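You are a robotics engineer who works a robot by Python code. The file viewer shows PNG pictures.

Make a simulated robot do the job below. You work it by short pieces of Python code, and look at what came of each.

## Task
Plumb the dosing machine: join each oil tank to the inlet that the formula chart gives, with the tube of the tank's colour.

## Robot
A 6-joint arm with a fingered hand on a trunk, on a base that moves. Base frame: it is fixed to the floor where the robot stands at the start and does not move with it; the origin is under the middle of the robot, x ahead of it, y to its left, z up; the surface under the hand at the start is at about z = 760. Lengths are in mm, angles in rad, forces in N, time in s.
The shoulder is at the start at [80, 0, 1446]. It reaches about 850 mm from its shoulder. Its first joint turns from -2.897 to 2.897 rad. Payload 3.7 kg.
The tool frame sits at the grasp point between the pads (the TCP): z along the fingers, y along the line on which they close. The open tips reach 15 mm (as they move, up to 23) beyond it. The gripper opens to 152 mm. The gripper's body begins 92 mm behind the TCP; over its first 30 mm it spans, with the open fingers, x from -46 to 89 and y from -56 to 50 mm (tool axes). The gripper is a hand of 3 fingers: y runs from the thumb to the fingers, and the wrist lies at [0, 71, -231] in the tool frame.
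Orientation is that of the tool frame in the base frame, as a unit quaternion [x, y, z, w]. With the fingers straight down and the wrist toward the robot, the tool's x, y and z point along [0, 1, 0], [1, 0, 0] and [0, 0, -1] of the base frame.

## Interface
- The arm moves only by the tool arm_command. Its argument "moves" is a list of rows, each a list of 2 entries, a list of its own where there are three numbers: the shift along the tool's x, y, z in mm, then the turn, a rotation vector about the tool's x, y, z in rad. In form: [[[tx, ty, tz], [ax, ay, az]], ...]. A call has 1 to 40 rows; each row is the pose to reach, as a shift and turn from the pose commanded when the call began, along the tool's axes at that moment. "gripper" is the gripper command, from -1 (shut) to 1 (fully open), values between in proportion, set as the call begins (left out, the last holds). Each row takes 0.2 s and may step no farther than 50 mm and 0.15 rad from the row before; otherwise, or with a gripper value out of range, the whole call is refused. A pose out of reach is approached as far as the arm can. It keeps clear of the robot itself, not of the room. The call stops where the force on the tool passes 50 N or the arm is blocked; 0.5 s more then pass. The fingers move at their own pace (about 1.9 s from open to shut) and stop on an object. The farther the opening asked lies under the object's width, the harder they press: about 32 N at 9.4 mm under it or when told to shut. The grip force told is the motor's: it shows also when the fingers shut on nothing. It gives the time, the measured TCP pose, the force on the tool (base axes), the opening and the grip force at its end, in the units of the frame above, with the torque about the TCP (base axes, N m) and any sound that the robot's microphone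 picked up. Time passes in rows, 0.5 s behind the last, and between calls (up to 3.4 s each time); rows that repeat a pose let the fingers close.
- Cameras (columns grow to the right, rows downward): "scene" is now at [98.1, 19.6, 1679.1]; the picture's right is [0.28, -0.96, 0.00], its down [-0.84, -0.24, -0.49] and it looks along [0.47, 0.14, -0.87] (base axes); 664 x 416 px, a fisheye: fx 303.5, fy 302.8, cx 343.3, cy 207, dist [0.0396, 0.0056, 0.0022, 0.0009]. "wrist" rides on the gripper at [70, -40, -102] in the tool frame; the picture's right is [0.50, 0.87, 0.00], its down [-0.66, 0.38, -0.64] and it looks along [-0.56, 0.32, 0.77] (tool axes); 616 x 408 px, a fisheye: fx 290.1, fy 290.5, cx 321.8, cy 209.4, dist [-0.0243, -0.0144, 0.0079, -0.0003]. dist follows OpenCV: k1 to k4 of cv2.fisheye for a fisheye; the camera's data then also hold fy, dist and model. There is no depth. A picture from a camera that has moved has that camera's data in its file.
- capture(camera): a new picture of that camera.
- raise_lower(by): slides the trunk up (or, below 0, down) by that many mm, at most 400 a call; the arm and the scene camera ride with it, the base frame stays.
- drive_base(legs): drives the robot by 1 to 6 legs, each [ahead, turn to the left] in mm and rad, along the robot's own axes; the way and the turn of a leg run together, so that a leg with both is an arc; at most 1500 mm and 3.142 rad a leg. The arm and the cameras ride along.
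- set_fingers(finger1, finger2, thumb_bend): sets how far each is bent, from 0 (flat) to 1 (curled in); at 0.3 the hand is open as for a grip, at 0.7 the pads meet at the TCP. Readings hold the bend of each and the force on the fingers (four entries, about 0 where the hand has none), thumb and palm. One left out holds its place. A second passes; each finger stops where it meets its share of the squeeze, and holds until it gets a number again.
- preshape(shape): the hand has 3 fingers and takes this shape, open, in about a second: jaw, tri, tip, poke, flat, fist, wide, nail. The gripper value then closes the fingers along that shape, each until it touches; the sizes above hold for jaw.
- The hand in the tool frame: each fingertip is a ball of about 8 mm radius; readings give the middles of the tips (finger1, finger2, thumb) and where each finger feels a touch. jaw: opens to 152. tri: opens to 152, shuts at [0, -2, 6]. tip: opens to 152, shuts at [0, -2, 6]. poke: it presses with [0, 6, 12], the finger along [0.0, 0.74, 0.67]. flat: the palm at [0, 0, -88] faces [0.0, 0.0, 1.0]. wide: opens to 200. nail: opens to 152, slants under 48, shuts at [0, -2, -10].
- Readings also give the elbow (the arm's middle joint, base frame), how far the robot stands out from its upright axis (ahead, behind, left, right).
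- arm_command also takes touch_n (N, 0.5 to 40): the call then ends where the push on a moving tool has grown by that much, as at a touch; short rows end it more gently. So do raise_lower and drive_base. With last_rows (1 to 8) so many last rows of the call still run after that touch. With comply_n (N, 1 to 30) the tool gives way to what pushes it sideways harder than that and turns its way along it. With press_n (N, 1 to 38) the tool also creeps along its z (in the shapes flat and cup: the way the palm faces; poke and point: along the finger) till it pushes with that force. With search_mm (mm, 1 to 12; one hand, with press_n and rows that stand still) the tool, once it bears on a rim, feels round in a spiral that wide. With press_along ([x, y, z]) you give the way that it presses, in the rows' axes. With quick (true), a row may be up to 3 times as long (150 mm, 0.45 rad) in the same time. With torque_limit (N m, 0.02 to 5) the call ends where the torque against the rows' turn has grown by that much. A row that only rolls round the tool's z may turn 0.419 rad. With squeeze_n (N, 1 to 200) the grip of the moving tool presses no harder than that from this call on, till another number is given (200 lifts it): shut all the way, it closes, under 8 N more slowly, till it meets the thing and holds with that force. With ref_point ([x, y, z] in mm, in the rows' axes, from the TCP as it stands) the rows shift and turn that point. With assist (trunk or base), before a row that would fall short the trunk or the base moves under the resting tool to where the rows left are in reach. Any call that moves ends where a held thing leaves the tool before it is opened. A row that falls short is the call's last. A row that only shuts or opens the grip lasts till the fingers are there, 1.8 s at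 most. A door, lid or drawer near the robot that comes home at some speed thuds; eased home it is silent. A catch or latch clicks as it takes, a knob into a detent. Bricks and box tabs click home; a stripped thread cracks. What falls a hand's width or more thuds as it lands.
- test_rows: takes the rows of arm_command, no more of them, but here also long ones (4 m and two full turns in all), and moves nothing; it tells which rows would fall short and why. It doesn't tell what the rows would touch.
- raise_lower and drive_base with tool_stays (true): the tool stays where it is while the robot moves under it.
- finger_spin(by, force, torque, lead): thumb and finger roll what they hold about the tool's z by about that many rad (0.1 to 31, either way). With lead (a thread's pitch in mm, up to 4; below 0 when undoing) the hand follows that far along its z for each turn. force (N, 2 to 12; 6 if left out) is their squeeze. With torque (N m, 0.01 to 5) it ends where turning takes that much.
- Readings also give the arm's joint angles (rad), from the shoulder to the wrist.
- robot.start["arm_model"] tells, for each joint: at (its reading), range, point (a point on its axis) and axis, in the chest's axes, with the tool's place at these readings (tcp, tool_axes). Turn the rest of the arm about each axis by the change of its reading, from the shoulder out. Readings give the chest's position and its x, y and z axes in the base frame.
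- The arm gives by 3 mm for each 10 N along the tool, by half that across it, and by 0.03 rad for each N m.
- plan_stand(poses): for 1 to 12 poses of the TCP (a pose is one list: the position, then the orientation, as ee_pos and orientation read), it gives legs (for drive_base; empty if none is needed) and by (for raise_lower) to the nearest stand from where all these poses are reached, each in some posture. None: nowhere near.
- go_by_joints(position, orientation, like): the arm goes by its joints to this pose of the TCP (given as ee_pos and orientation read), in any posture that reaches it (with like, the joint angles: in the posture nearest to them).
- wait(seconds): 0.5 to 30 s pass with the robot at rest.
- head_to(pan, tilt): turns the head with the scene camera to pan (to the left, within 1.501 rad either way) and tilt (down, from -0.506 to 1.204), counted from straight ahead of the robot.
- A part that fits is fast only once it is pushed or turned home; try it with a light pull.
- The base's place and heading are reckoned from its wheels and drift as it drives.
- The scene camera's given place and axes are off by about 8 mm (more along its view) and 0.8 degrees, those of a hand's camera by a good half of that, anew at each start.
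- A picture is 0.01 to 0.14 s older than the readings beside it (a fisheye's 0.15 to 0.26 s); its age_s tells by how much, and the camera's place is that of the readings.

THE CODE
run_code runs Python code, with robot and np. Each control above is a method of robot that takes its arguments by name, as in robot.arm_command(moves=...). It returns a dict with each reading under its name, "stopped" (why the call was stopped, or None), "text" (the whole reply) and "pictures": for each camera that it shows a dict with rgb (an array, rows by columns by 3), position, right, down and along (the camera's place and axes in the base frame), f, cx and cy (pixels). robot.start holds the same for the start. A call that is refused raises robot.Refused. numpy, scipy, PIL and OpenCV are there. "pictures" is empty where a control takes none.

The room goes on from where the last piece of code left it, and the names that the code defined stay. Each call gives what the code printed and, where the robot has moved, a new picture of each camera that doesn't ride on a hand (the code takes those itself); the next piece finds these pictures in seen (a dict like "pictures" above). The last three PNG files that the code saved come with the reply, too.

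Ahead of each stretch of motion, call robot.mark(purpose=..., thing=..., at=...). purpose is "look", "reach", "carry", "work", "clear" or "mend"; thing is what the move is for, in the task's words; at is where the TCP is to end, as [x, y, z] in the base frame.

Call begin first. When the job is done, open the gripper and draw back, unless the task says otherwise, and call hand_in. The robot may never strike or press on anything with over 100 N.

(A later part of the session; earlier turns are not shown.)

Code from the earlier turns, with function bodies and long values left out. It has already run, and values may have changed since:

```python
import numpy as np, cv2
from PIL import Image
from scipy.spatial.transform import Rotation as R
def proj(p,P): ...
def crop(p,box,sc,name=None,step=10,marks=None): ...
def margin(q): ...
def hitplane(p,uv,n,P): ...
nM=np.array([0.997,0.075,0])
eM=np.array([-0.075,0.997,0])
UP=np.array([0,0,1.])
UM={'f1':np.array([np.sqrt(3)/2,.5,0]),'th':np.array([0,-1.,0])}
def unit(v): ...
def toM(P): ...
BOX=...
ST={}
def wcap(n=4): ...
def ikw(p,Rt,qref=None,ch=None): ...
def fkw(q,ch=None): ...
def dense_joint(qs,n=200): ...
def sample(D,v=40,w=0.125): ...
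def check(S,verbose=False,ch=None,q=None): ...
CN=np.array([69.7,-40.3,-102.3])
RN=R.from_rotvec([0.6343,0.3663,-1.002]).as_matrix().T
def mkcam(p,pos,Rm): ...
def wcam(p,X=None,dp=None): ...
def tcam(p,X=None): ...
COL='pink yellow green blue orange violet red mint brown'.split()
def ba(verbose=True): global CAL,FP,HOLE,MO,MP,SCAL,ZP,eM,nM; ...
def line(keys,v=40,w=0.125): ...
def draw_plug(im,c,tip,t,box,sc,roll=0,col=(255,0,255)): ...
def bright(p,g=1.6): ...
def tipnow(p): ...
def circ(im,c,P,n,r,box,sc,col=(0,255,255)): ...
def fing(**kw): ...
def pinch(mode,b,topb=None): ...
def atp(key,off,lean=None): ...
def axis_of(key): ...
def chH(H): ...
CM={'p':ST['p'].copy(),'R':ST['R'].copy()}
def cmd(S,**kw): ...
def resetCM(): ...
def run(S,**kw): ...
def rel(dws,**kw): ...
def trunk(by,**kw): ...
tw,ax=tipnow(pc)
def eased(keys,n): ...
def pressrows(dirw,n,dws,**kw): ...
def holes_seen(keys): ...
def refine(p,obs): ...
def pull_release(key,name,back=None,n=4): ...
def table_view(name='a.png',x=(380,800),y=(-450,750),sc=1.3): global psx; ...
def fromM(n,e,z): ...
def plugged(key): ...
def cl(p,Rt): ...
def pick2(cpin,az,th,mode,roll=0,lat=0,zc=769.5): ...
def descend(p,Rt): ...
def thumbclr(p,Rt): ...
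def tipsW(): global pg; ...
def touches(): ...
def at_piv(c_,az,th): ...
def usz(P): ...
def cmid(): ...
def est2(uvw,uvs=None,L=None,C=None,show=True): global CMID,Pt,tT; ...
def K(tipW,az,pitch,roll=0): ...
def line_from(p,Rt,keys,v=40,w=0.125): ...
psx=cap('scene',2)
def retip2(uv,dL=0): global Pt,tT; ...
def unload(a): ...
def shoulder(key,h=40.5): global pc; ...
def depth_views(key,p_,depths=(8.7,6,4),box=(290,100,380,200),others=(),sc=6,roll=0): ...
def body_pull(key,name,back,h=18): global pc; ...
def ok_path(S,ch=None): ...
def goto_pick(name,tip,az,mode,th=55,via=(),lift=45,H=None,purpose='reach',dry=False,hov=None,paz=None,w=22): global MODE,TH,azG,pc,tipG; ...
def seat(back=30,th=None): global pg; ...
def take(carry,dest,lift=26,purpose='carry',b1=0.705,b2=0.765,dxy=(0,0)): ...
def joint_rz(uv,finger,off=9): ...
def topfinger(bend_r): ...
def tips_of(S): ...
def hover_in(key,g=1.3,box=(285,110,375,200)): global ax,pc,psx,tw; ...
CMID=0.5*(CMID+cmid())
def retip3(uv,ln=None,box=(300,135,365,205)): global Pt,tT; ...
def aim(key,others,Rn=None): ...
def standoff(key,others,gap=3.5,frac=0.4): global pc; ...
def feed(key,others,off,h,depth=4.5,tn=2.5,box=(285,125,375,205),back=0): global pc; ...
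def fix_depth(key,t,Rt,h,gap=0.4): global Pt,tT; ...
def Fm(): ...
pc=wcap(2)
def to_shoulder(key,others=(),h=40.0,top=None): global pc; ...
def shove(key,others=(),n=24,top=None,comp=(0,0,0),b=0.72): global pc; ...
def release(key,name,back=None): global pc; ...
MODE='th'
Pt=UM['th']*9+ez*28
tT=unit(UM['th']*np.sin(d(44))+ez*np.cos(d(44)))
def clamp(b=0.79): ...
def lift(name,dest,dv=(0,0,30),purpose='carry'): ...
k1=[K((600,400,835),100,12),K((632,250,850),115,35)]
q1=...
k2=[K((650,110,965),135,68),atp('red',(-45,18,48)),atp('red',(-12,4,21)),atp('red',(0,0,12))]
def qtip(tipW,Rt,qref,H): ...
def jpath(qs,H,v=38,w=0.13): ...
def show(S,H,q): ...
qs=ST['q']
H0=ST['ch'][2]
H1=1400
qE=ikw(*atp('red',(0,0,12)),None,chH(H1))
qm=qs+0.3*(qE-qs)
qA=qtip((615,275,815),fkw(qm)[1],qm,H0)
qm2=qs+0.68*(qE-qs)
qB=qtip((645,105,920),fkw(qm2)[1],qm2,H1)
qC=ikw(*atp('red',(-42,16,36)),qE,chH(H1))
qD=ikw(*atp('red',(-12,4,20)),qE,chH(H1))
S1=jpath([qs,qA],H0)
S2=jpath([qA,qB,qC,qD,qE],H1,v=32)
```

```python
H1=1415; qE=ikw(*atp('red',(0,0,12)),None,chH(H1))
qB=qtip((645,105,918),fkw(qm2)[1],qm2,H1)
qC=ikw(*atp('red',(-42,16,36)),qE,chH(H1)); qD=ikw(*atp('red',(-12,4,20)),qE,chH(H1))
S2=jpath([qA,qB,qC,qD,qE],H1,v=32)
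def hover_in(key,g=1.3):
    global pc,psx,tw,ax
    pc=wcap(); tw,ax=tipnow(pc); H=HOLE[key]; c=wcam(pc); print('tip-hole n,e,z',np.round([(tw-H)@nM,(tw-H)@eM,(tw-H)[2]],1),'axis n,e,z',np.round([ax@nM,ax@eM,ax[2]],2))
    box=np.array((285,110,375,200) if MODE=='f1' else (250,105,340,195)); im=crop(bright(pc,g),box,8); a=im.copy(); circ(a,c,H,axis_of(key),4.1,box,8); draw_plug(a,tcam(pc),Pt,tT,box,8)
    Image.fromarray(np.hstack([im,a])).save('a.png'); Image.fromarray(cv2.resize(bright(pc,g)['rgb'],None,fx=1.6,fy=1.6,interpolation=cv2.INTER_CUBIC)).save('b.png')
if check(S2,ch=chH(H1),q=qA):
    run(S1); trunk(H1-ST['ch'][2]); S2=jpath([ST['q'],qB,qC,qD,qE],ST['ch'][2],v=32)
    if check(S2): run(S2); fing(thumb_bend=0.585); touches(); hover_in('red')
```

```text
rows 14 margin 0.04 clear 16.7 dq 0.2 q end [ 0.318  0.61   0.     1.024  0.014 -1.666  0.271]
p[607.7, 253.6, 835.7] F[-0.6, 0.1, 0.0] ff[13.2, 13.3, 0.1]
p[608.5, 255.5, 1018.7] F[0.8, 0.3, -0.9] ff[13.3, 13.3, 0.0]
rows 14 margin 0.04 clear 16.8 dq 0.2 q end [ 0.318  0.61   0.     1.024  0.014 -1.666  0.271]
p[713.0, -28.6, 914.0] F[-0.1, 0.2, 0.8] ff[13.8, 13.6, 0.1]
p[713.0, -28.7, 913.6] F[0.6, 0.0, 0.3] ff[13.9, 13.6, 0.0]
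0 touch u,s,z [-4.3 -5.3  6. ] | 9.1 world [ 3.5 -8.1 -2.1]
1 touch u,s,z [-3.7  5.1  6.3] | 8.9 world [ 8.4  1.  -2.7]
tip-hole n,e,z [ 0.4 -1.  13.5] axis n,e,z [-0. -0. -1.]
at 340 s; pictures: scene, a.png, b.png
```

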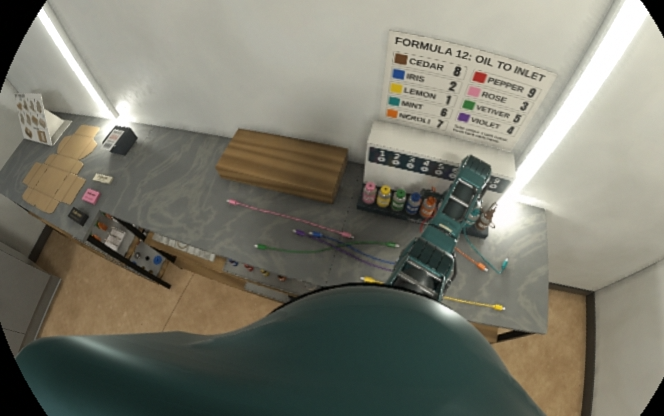

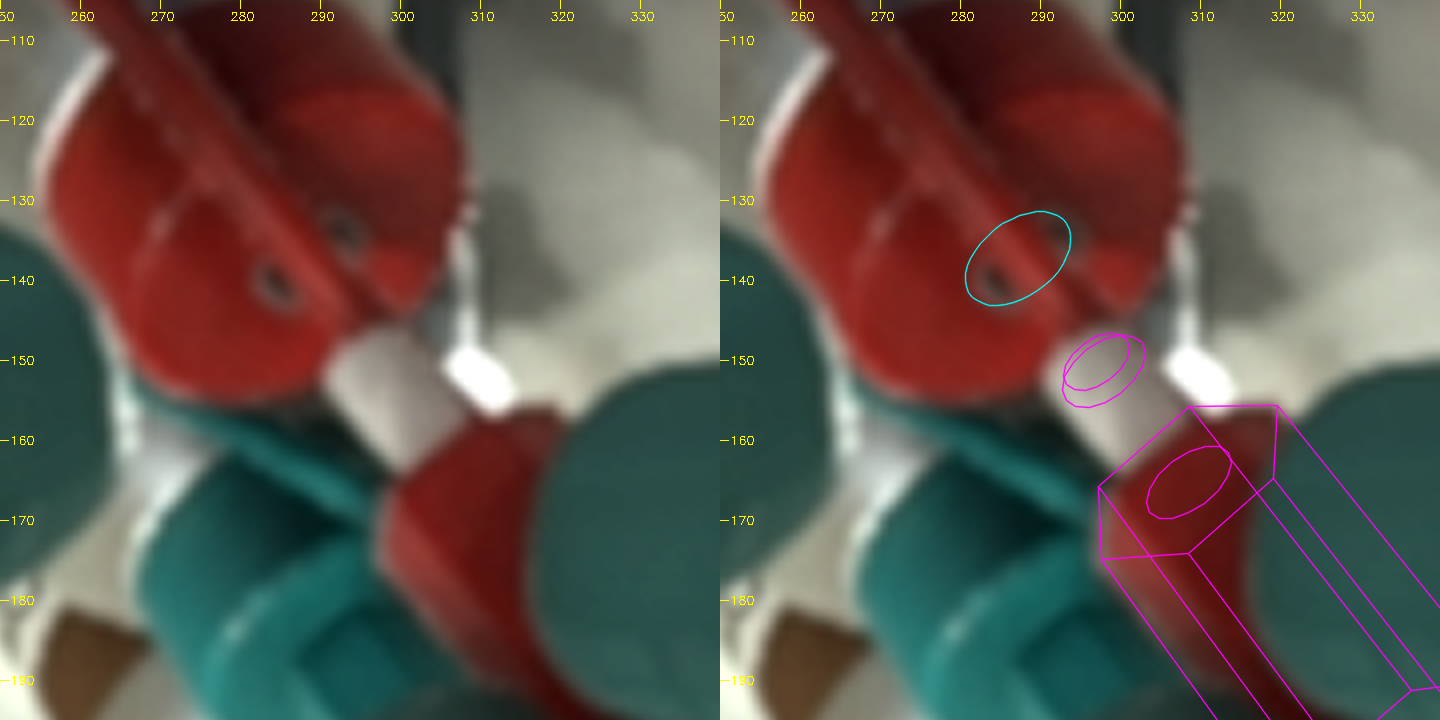

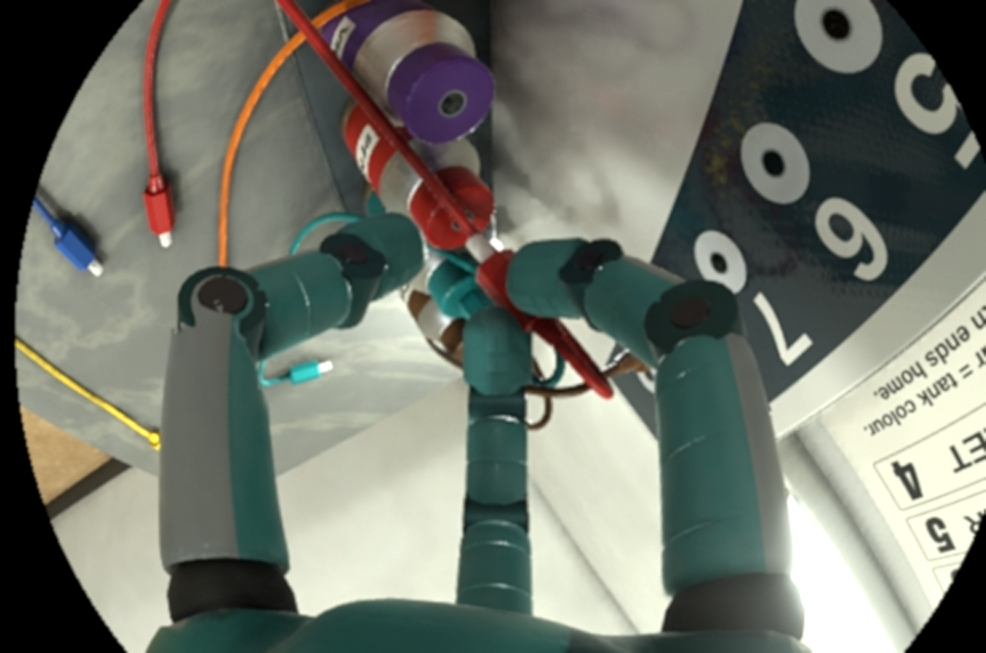

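```python
resetCM()
keys=[atp('red',(-18,-8,9)),atp('red',(-33,-12,-6)),atp('red',(-24,-7,3)),atp('red',(-14,-3,8.5)),atp('red',(0,0,9))]
S=line(keys,v=9); check(S); print([cl(*k) for k in keys[:3]])
robot.mark(purpose='mend',thing='red tube',at=keys[-1][0].round().tolist())
run(S,touch_n=4); touches(); hover_in('red')
```

```text
rows 11 margin 0.29 clear 16.7 dq 0.05 q end [ 0.315  0.603  0.     1.033  0.014 -1.669  0.273]
[{'p_mint': (25.6, 5), 'caps': (42.0, 10), 'p_orange': (42.2, 2)}, {'caps': (34.5, 0), 'p_mint': (38.8, 5), 'p_orange': (45.5, 2)}, {'p_mint': (31.6, 5), 'p_orange': (39.9, 2), 'caps': (41.8, 0)}]
p[715.3, -28.3, 908.1] F[0.7, 0.2, -0.2] ff[14.0, 13.8, 0.0]
0 touch u,s,z [-3.  -5.7  5.6] | 8.5 world [ 2.3 -7.8 -2.6]
1 touch u,s,z [-2.8  4.2  5.1] | 7.2 world [ 6.7  1.  -2.3]
tip-hole n,e,z [ 1.9 -0.6  8.8] axis n,e,z [-0. -0. -1.]
at 344 s; pictures: scene, a.png, b.png
```

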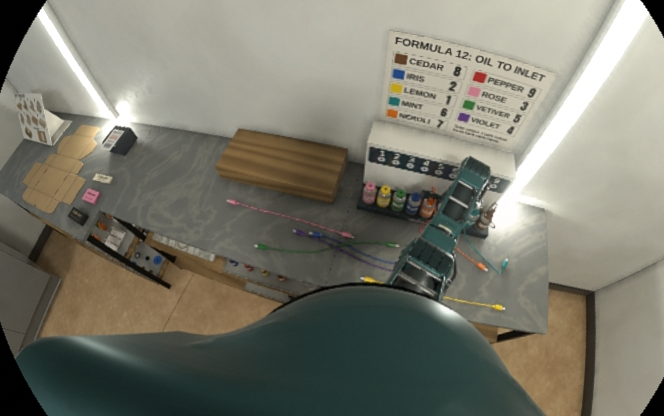

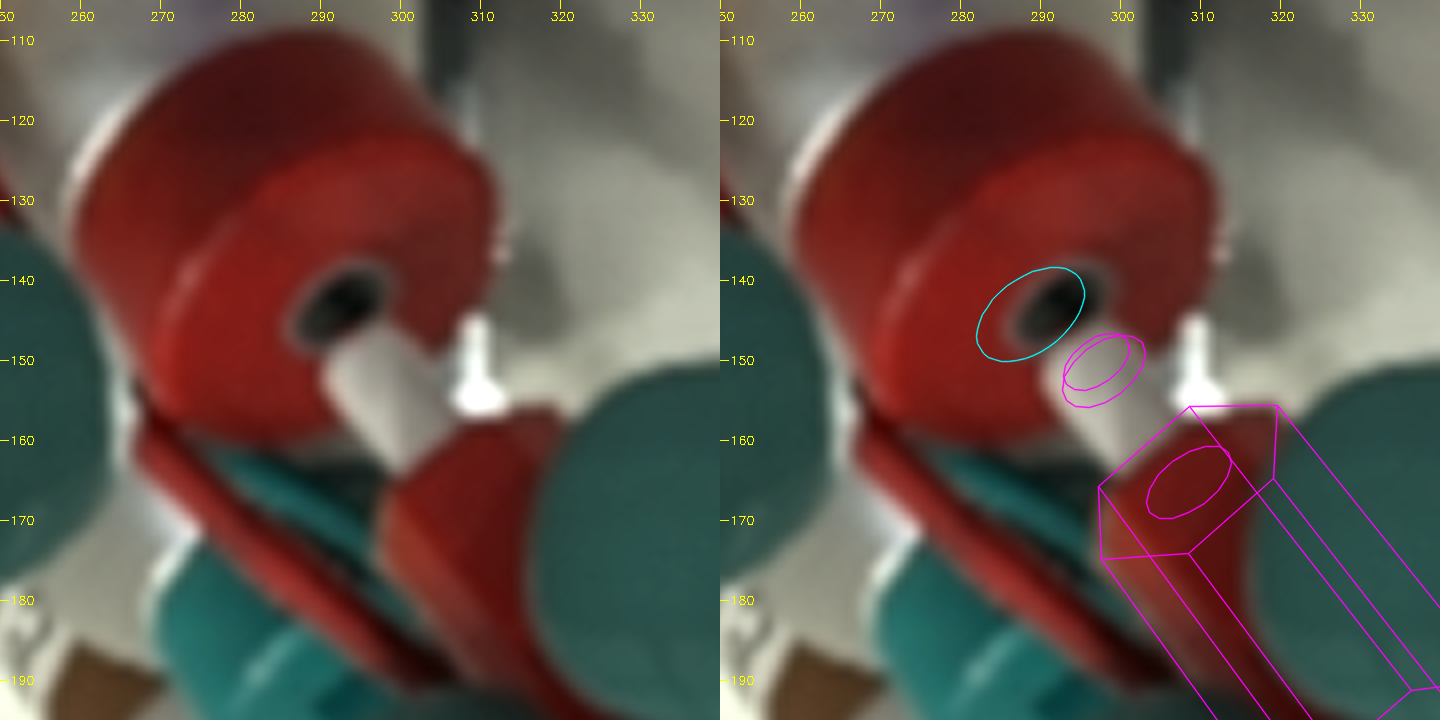

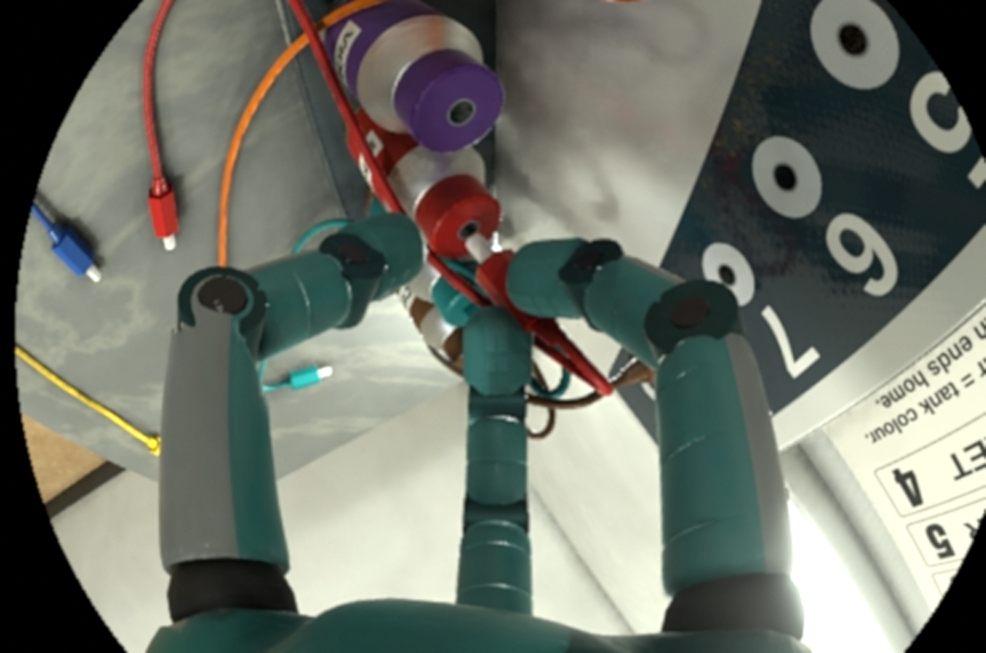

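```python
retip3((298.7,154.0),box=(275,130,340,195))
def feed(key,others,off,h,depth=4.5,tn=2.5,back=0,own=False):
    global pc
    a=axis_of(key); resetCM()
    ks=[k for k in (h-7,h-4.5) if k>1.5]+list(np.arange(max(1.2,h-2.7),h+depth+.1,0.9))
    rows=([off*.4-a*back,off*1.1-a*back,off] if back else [off*.6+a*.4])+[off+a*k for k in ks]
    r=rel(rows,touch_n=tn); touches(); pc=wcap(3); res=aim(key,others)
    box=np.array((285,125,375,205) if MODE=='f1' else (255,120,345,200)); im=crop(bright(pc,1.5),box,8); t,Rt=res[:2]; c=mkcam(pc,t+Rt@(CN+CAL[:3]),Rt@RN@R.from_rotvec(CAL[3:6]).as_matrix())
    im2=draw_plug(im.copy(),tcam(pc),Pt,tT,box,8); circ(im2,c,HOLE[key],a,4.1,box,8); Image.fromarray(np.hstack([im,im2])).save('a.png'); return res
print(holes_seen(['red','violet',5,6,7]))
t,Rt,h,off=aim('red',['red','violet',5,6,7])
robot.mark(purpose='work',thing='red tube into the red tank',at=atp('red',(0,0,-8))[0].round().tolist())
t,Rt,h,off=feed('red',['violet',5,6,7],off,h,depth=5)
```

```text
L 152.4 plane 152.6 tip [ 7.6  0.4 29.2] alpha 40.4 side -0.0 ahead 25.2 was 25.2
{'red': (np.float64(292.9586797824065), np.float64(143.164548042504)), 'violet': (np.float64(286.1066731612275), np.float64(70.60009741841208)), 5: (np.float64(531.4118773946361), np.float64(23.938871473354233)), 6: (np.float64(490.4001243265644), np.float64(110.49979278905923)), 7: (np.float64(453.83920764411585), np.float64(171.09951773561093))}
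pose fix [-2.   0.6 -0.1]
end gap 5.5 off n,e [ 0.9 -0.9] misalign 2.3
p[715.4, -29.0, 901.0] F[0.6, 0.1, 1.0] ff[14.2, 13.7, 0.1] STOP in row 10: the force on the tool changed by as much as was ask
0 touch u,s,z [-3.3 -5.2  5.2] | 8.1 world [ 2.5 -7.4 -2.1]
1 touch u,s,z [-2.4  4.6  6.7] | 8.5 world [ 7.5  1.  -3.8]
pose fix [-0.9  1.6  0.7]
end gap -0.6 off n,e [-0.2 -0.4] misalign 2.2
at 346 s; pictures: scene, a.png
```

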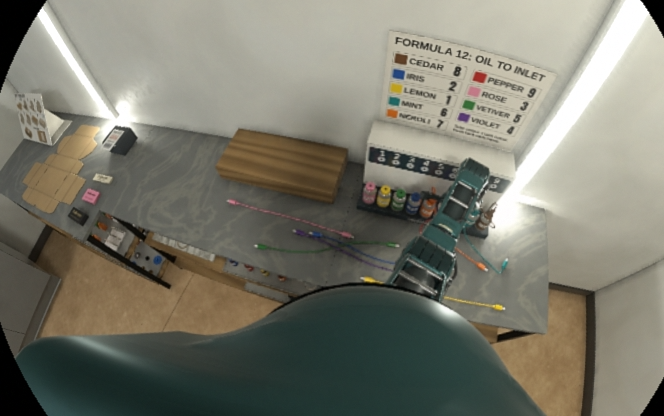

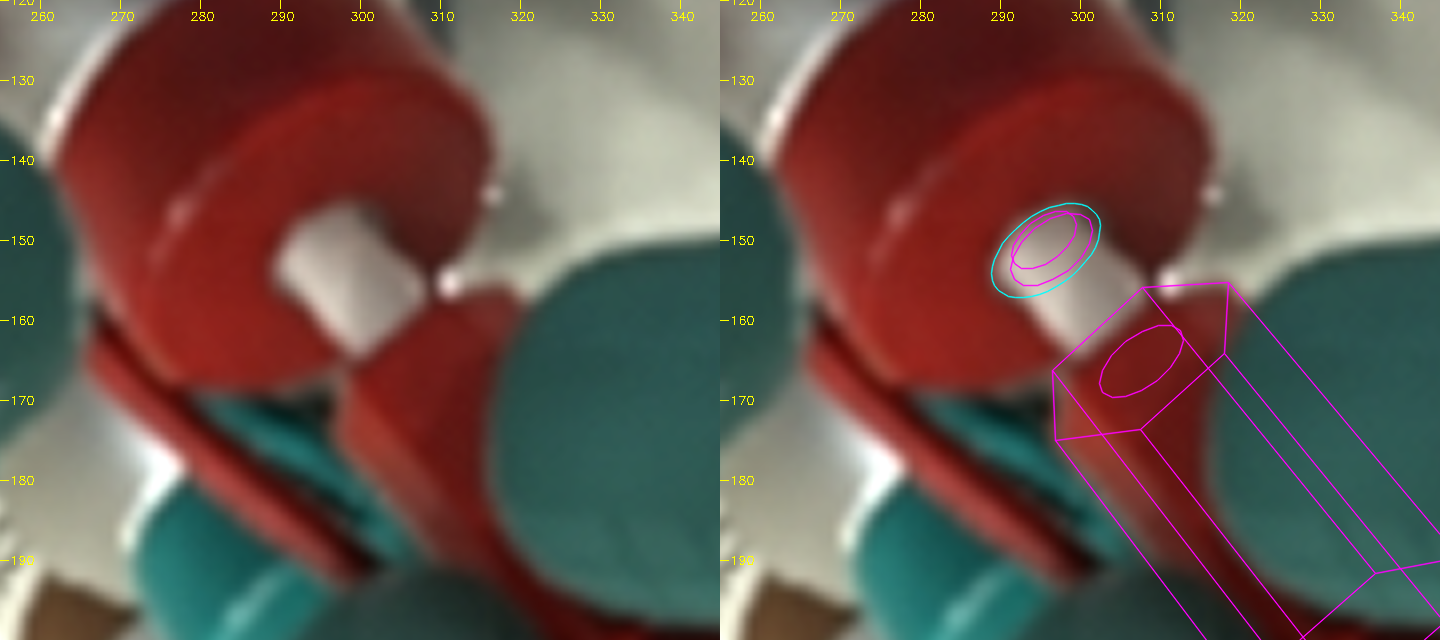

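```python
def push(key,others,n,comp=(0,0,0),rows=8):
    global pc
    a=axis_of(key); resetCM(); p_b=ST['p'].copy()
    r=pressrows(a,n,[np.array(comp,float)*min(1,k/4) for k in range(1,rows+1)]); touches(); print('moved n,e,z',(toM(ST['p'])-toM(p_b)).round(1),'F',Fm()); pc=wcap(2); res=aim(key,others)
    box=np.array((285,125,375,205) if MODE=='f1' else (255,120,345,200)); im=crop(bright(pc,1.5),box,8); t,Rt=res[:2]; c=mkcam(pc,t+Rt@(CN+CAL[:3]),Rt@RN@R.from_rotvec(CAL[3:6]).as_matrix())
    im2=draw_plug(im.copy(),tcam(pc),Pt,tT,box,8); circ(im2,c,HOLE[key],a,4.1,box,8); Image.fromarray(np.hstack([im,im2])).save('a.png'); return r
r=push('red',['violet',5,6,7],7,rows=6)
```

```text
p[715.9, -29.4, 900.5] F[0.9, -0.5, 6.1] ff[13.7, 13.8, 0.0]
0 touch u,s,z [-3.  -6.2  5.5] | 8.8 world [ 2.  -8.2 -2.4]
1 touch u,s,z [-1.7  4.7  6.9] | 8.5 world [ 7.2  1.3 -4.3]
moved n,e,z [ 0.5 -0.4 -0.5] F [ 0.9 -0.6  6.1]
pose fix [-0.3  1.   0.3]
end gap -1.4 off n,e [-0.9  0. ] misalign 1.7
at 348 s; pictures: scene, a.png
```

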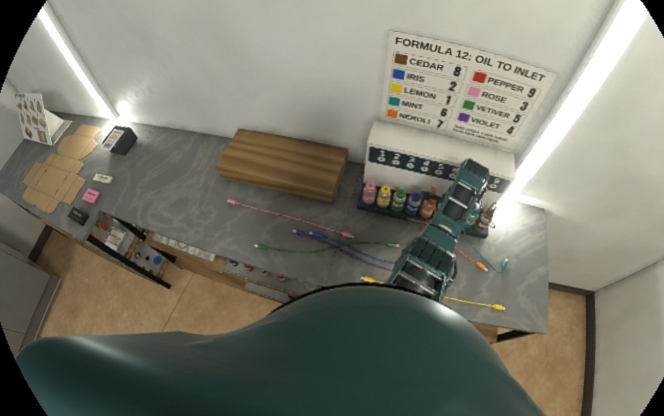

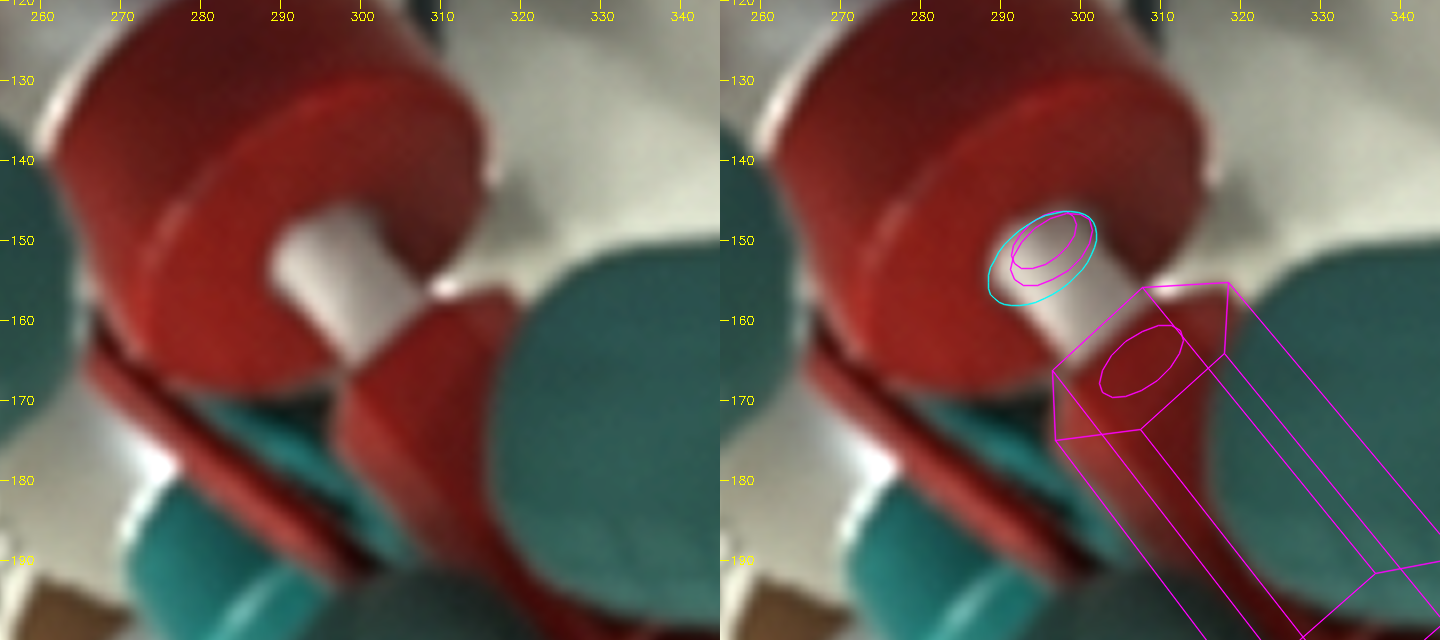

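```python
t,Rt,h,off=aim('red',['violet',5,6,7]); c=mkcam(pc,t+Rt@(CN+CAL[:3]),Rt@RN@R.from_rotvec(CAL[3:6]).as_matrix())
E=hitplane(c,(294.4,149.0),UP,HOLE['red']-[0,0,0.5]); Hh=hitplane(c,(296.3,151.7),UP,HOLE['red']); o2=(Hh-E)*[1,1,0]; print('image offset n,e',o2@nM,o2@eM)
fix_depth('red',t,Rt,h,-0.3); t,Rt,h,off=aim('red',['violet',5,6,7])
```

```text
pose fix [-0.3  1.   0.3]
end gap -1.4 off n,e [-0.9  0. ] misalign 1.7
image offset n,e 0.7574369706516412 -2.162583492424882
dL -1.9 LOS n,e,z [ 0.3  -0.77 -0.57] tip [ 8.   1.3 27.6] alpha 43.6 side 2.1 ahead 24.2
pose fix [-0.3  1.   0.3]
end gap -0.3 off n,e [-0.2 -1.7] misalign 5.3
at 348 s; pictures: none, as the robot has not moved
```

```python
off=nM*0.1-eM*1.9
resetCM(); a=-UP
rows=[-a*3,off*.4-a*6,off*1.1-a*6.3,off-a*5]+[off+a*k for k in np.arange(-4,4.1,0.9)]
rel(rows[:4]); rel([x-rows[3] for x in rows[4:]],touch_n=3.5)
def look2(key,others):
    global pc
    a=axis_of(key); pc=wcap(3); res=aim(key,others)
    box=np.array((285,125,375,205) if MODE=='f1' else (255,120,345,200)); im=crop(bright(pc,1.5),box,8); t,Rt=res[:2]; c=mkcam(pc,t+Rt@(CN+CAL[:3]),Rt@RN@R.from_rotvec(CAL[3:6]).as_matrix())
    im2=draw_plug(im.copy(),tcam(pc),Pt,tT,box,8); circ(im2,c,HOLE[key],a,4.1,box,8); Image.fromarray(np.hstack([im,im2])).save('a.png'); return res
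t,Rt,h,off=look2('red',['violet',5,6,7])
```

```text
p[715.9, -31.4, 904.0] F[0.9, -0.5, -0.6] ff[14.7, 14.5, 0.1]
p[715.9, -31.6, 898.8] F[1.2, -0.2, 1.3] ff[15.2, 14.9, 0.0] STOP in row 7: the force on the tool changed by as much as was aske
pose fix [ 0.4  0.1 -0.6]
end gap -3.2 off n,e [-0.9  0.6] misalign 5.7
at 351 s; pictures: scene, a.png
```

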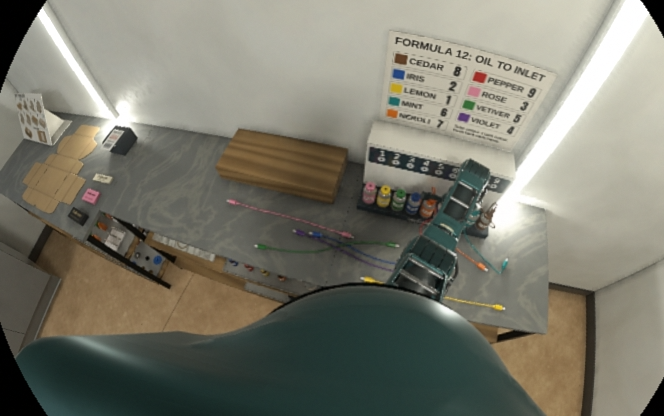

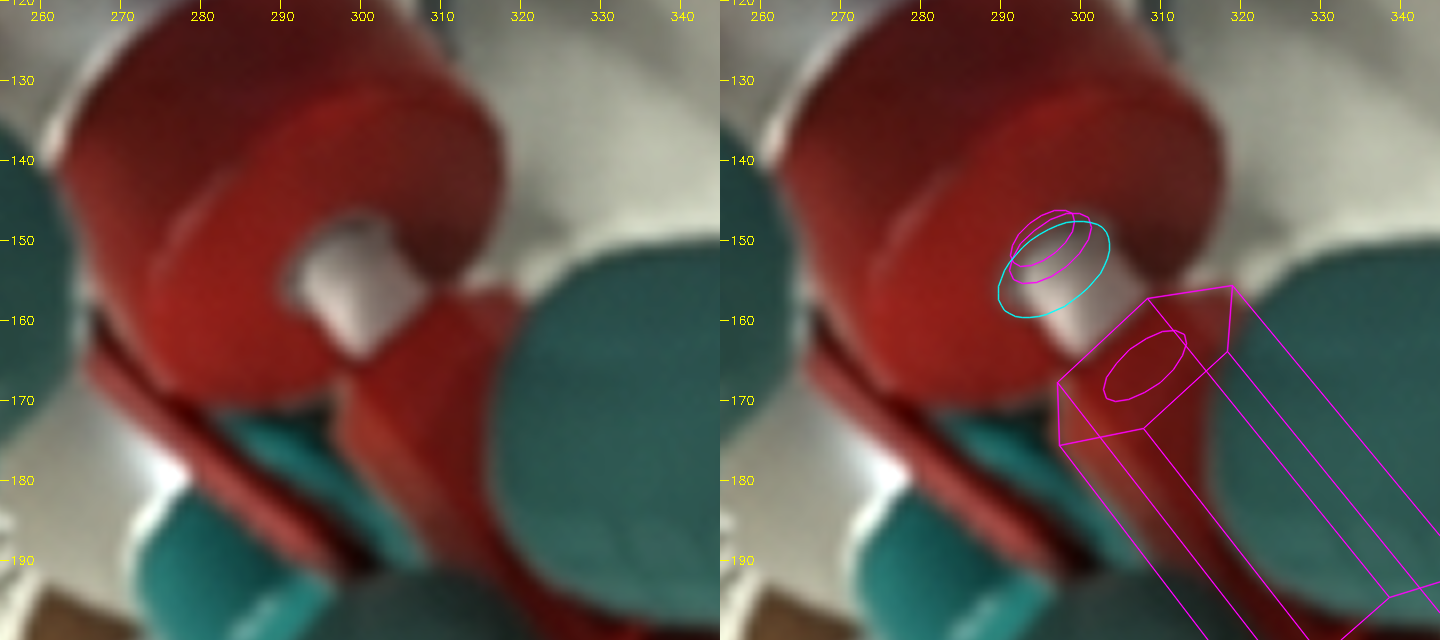

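```python
pinch('th',0.84); touches(); print(ST['tips'].tolist())
r=push('red',['violet',5,6,7],19,comp=(0.6,0,0),rows=8)
```

```text
p[715.9, -31.6, 899.1] F[0.3, -0.1, 1.0] ff[15.8, 15.2, 0.0]
0 touch u,s,z [-3.  -4.2  4.7] | 7.0 world [ 2.5 -6.2 -1.9]
1 touch u,s,z [-2.1  5.1  6.4] | 8.4 world [ 7.4  1.7 -3.7]
[[10.6, 6.1, 4.9], [-10.4, 6.3, 4.6], [0.2, -30.5, 6.2]]
p[719.4, -32.6, 893.5] F[1.0, 0.3, 15.4] ff[17.3, 17.3, 0.0]
0 touch u,s,z [-2.2 -5.6  4.5] | 7.5 world [ 1.2 -7.1 -2.1]
1 touch u,s,z [-2.3  5.9  5.3] | 8.3 world [ 7.4  2.6 -2.6]
moved n,e,z [ 3.4 -1.3 -5.6] F [ 1.   0.2 15.4]
pose fix [-0.6  0.5  0.2]
end gap -8.1 off n,e [-3.9  1.9] misalign 5.0
at 354 s; pictures: scene, a.png
```

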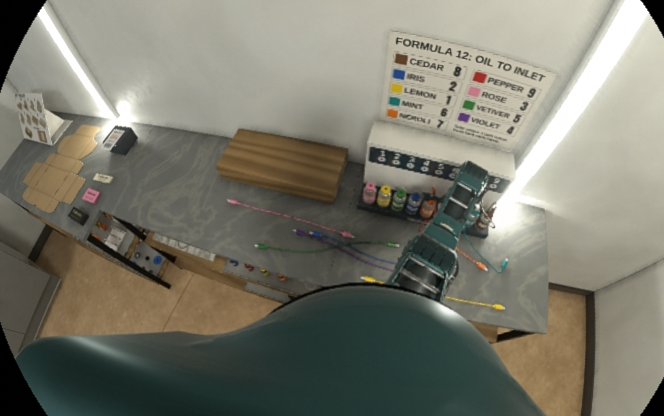

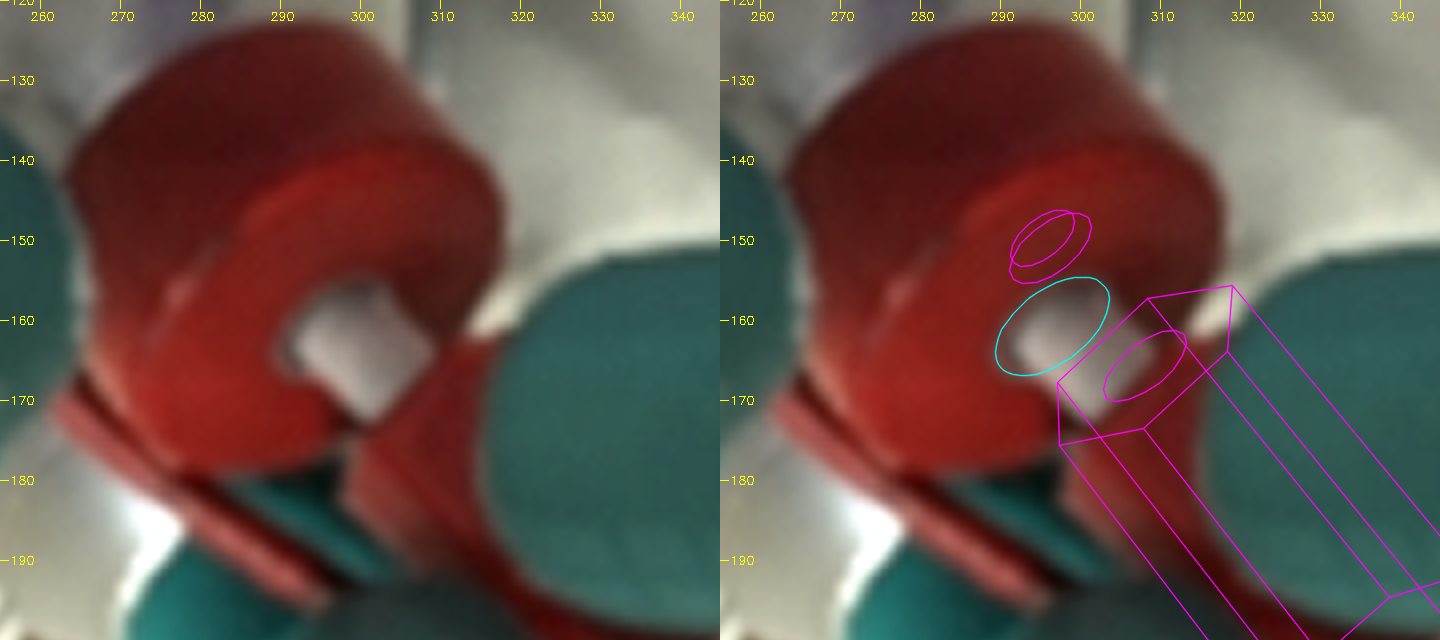

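```python
resetCM()
rel([UP*k*11.0-nM*k*0.8 for k in(.4,.8,1)]); touches()
t,Rt,h,off=look2('red',['violet',5,6,7]); print(Fm(),usz(cmid()))
```

```text
p[715.3, -31.2, 893.9] F[2.4, 0.1, 1.4] ff[18.6, 16.7, 0.1]
0 touch u,s,z [-2.9 -6.1  4.6] | 8.2 world [ 1.5 -7.8 -1.8]
1 touch u,s,z [-1.8  5.4  4.4] | 7.2 world [ 6.3  2.7 -2.3]
pose fix [ 0.7 -0.4 -0.8]
end gap -7.8 off n,e [-1.9  1. ] misalign 5.6
[ 2.4 -0.1  1.4] [-8.5 -0.1  8.6]
at 354 s; pictures: scene, a.png
```

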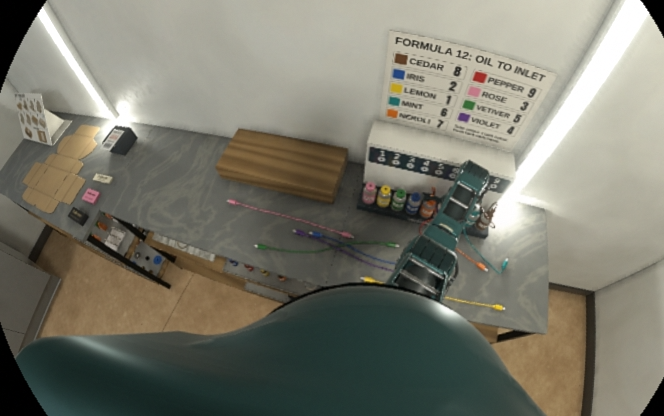

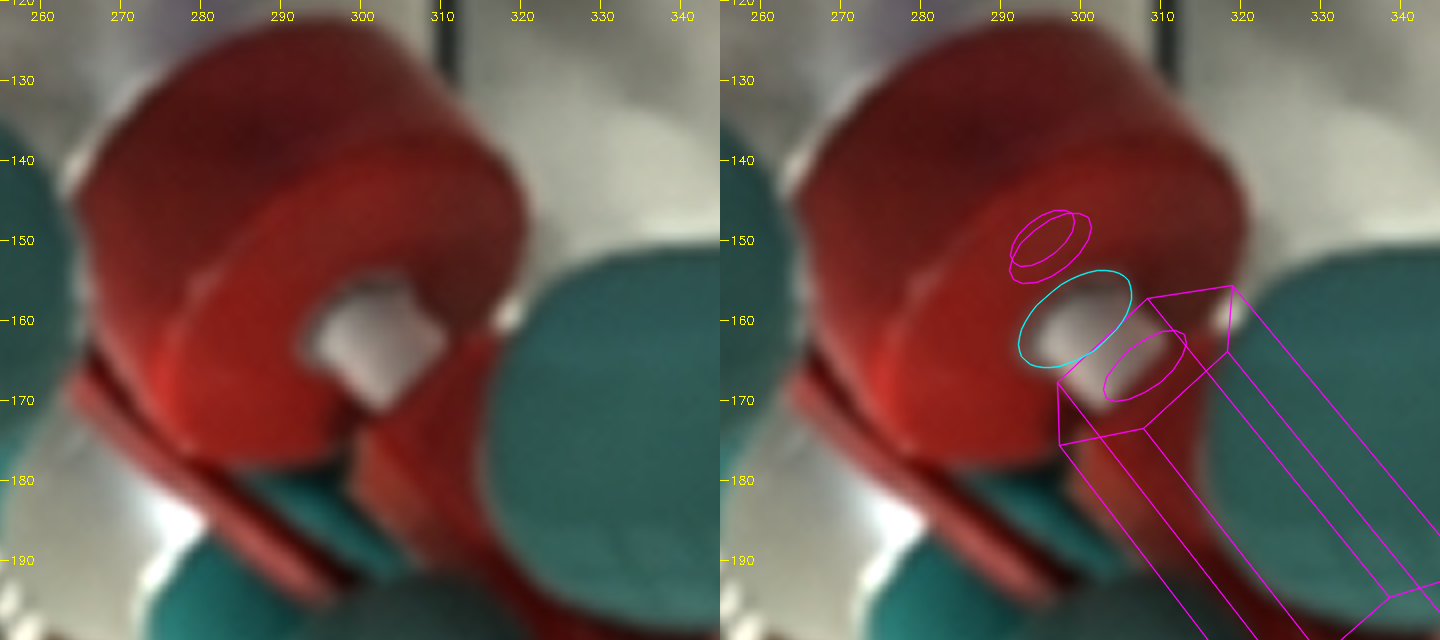

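```python
def pinch_off(key,t,Rt):
    C=t+Rt@(0.5*(CMID+cmid())); v=toM(C)-toM(HOLE[key]); print('pinch centre n,e,z',v.round(1)); return v
v=pinch_off('red',t,Rt)
ob=holes_seen(['violet',5,6,7]); ob['red']=(300,160); t2,Rt2=refine(pc,ob); v=pinch_off('red',t2,Rt2)
Image.fromarray(depth_views('red',pc,(2,0,-2),box=(265,125,355,215),others=ob,sc=6)).save('a.png')
```

```text
pinch centre n,e,z [ 2.8 -3.2 20.1]
pose fix [ 0.6 -0.3 -0.8]
pinch centre n,e,z [ 2.7 -3.1 20.1]
pose fix [ 0.6 -0.3 -0.8]
at 354 s; pictures: a.png
```

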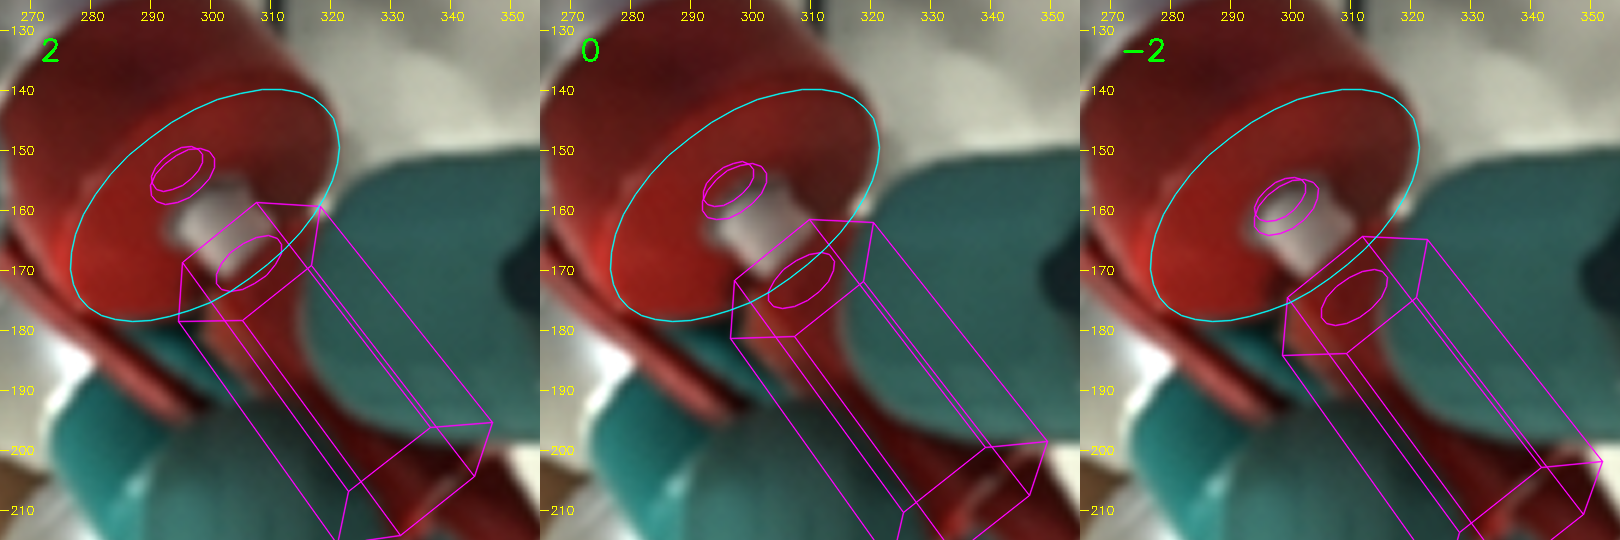

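```python
def swing(key,dpinch,push=0):
    """turn the hand about the hole's mouth so that the pinch moves by dpinch (world)"""
    a=axis_of(key); resetCM(); Hc=HOLE[key]+a*1.0+(CM['p']-t); arm=-a*21
    rv=np.cross(unit(arm),np.array(dpinch)/21.); T=[]
    for k in(.3,.7,1):
        Rk=R.from_rotvec(rv*k).as_matrix(); T.append((Hc+Rk@(CM['p']-Hc)+a*push*k,Rk@CM['R']))
    print(cl(*T[-1]),margin(ikw(*T[-1],ST['q']))); return cmd(T)
swing('red',-nM*1.2+eM*1.8,push=1.0); print(Fm())
r=push('red',['violet',5,6,7],8,comp=-nM*0.8+eM*0.4,rows=6)
```

```text
{'caps': (15.9, 10), 'p_mint': (17.7, 5), 'tanks': (21.5, 10)} 0.4839620131504023
p[714.1, -29.9, 892.7] F[1.8, 0.1, 2.1] ff[17.9, 15.9, 0.1]
[ 1.8 -0.1  2.1]
p[714.6, -29.9, 892.4] F[2.0, 0.3, 7.1] ff[17.0, 16.0, 0.1]
0 touch u,s,z [-2.9 -5.1  6.3] | 8.6 world [ 3.1 -7.7 -2.4]
1 touch u,s,z [-2.3  5.9  5.2] | 8.2 world [ 7.5  2.5 -2.3]
moved n,e,z [ 0.5 -0.  -0.3] F [2.  0.1 7.1]
pose fix [-0.2  0.4 -0.7]
end gap -9.1 off n,e [-1.5  0.9] misalign 0.5
at 357 s; pictures: scene, a.png
```

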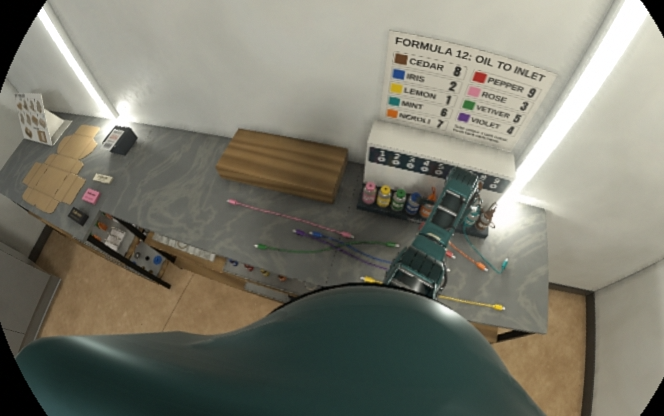

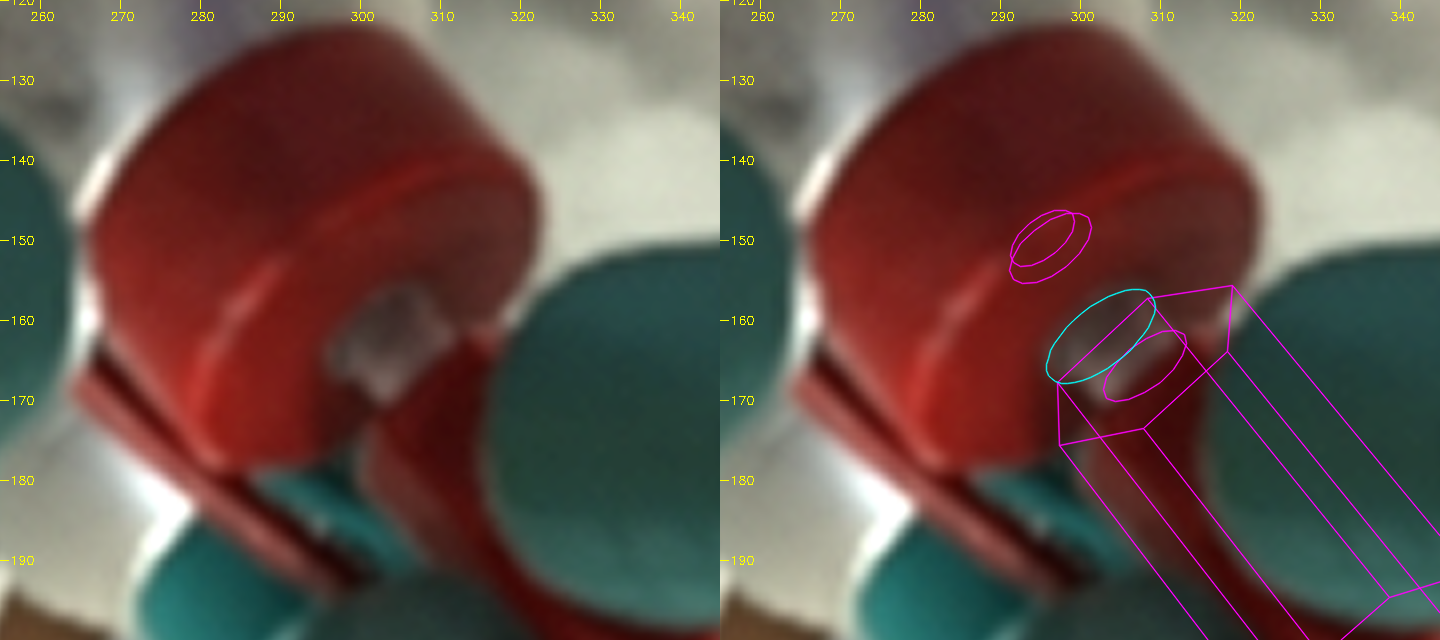

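```python
r=push('red',['violet',5,6,7],18,comp=-nM*1.4+eM*0.5,rows=8)
```

```text
p[714.0, -28.5, 882.5] F[0.2, 1.1, 14.8] ff[17.8, 16.5, 0.0] HEARD snap
0 touch u,s,z [-3.8 -5.8  7.2] | 10.0 world [ 3.8 -9.  -2.3]
1 touch u,s,z [-1.6  6.2  5.2] | 8.2 world [ 7.2  2.9 -2.8]
moved n,e,z [-0.5  1.4 -9.9] F [ 0.3  1.1 14.8]
pose fix [-0.8 -0.2  0.3]
end gap -17.2 off n,e [-0.4  0.2] misalign 1.1
at 359 s; pictures: scene, a.png
```

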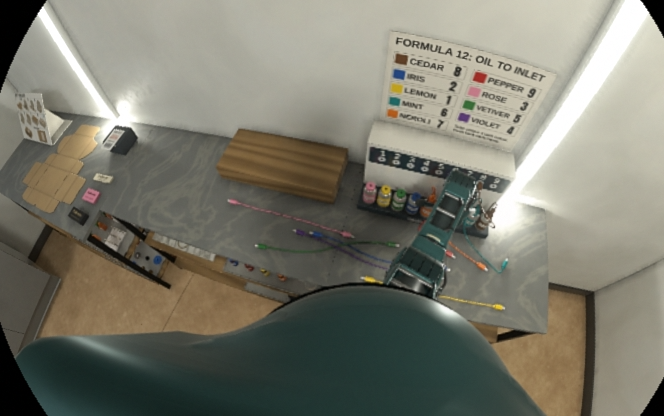

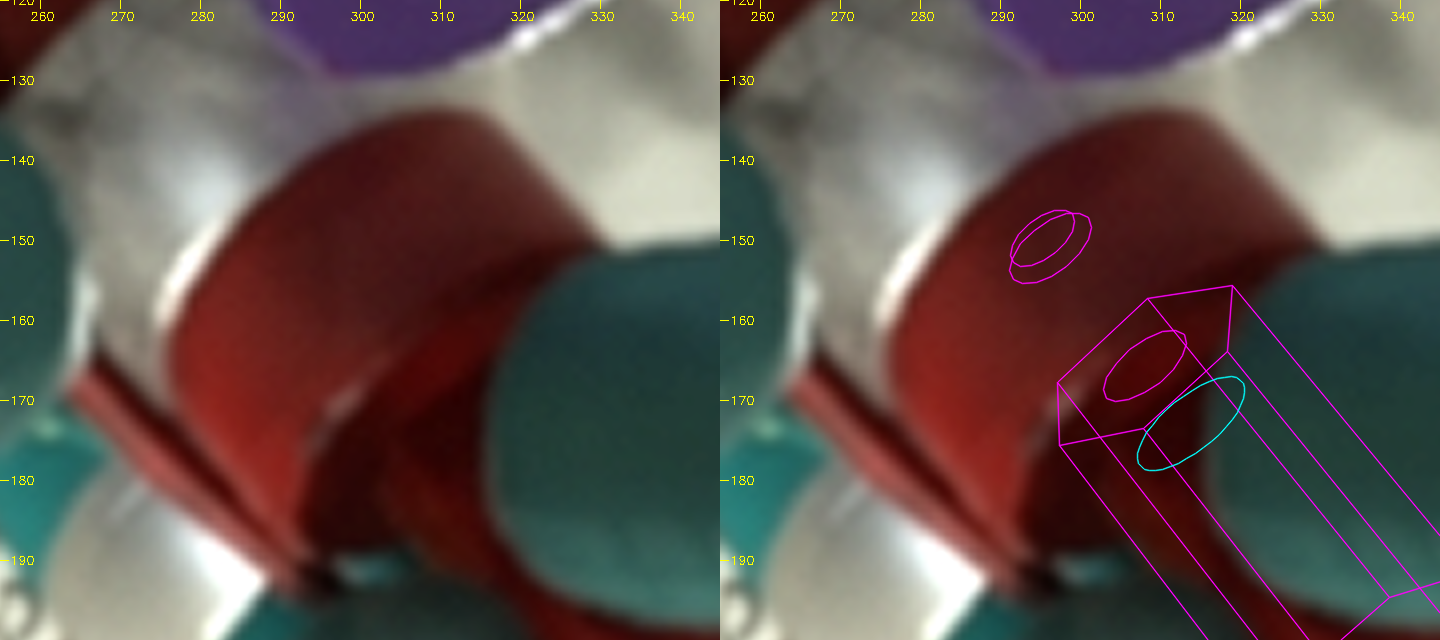

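```python
def pull(key,n=4):
    a=axis_of(key); resetCM(); p_b=ST['p'].copy(); f=max(0,-np.array(ST['r']['wrist_force'])@a)
    lat=(nM*0.16-eM*0.05)*f if key in COL else np.zeros(3)
    r=pressrows(-a,n,[lat*min(1,k/4) for k in range(1,8)]); F=np.array(r['wrist_force'])@a; print('pull moved',round((ST['p']-p_b)@-a,1),'F along',round(F,1)); return F>2
def release(key,name,back=None):
    global pc
    a=axis_of(key); w=unit(ST['R']@UM[MODE]-a*((ST['R']@UM[MODE])@a))
    back=(w*50-a*45) if back is None else np.array(back,float)
    robot.mark(purpose='clear',thing=name,at=(ST['p']+back).round().tolist())
    unload(a); pinch(MODE,0.62); resetCM(); R_=ST['R'].copy(); p_=ST['p'].copy(); BOX.pop('p_%s'%key,None)
    S=line([(p_-a*12+w*10,R_),(p_+back,R_)],v=25); check(S); run(S); plugged(key)
    pc=wcap(3); c=wcam(pc); u,v=proj(c,HOLE[key]-a*12).round()
    Image.fromarray(depth_views(key,pc,(8.7,5.5),box=(u-45,v-45,u+45,v+45),sc=7)).save('a.png')
if pull('red'): release('red','red tube',back=-nM*45+eM*22+UP*50); table_view('b.png')
```

```text
p[715.7, -30.0, 886.3] F[-1.3, 0.9, -5.9] ff[15.7, 15.0, 0.1]
pull moved 3.8 F along 5.9
p[713.4, -29.9, 888.2] F[1.1, 0.4, -0.2] ff[0.0, 0.0, 0.0]
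rows 5 margin 0.19 clear 21.8 dq 0.13 q end [ 0.276  0.383  0.     1.485 -0.05  -1.821  0.294]
p[667.5, -11.1, 936.6] F[0.8, 0.2, 0.6] ff[0.0, 0.0, 0.0]
at 363 s; pictures: scene, a.png, b.png
```

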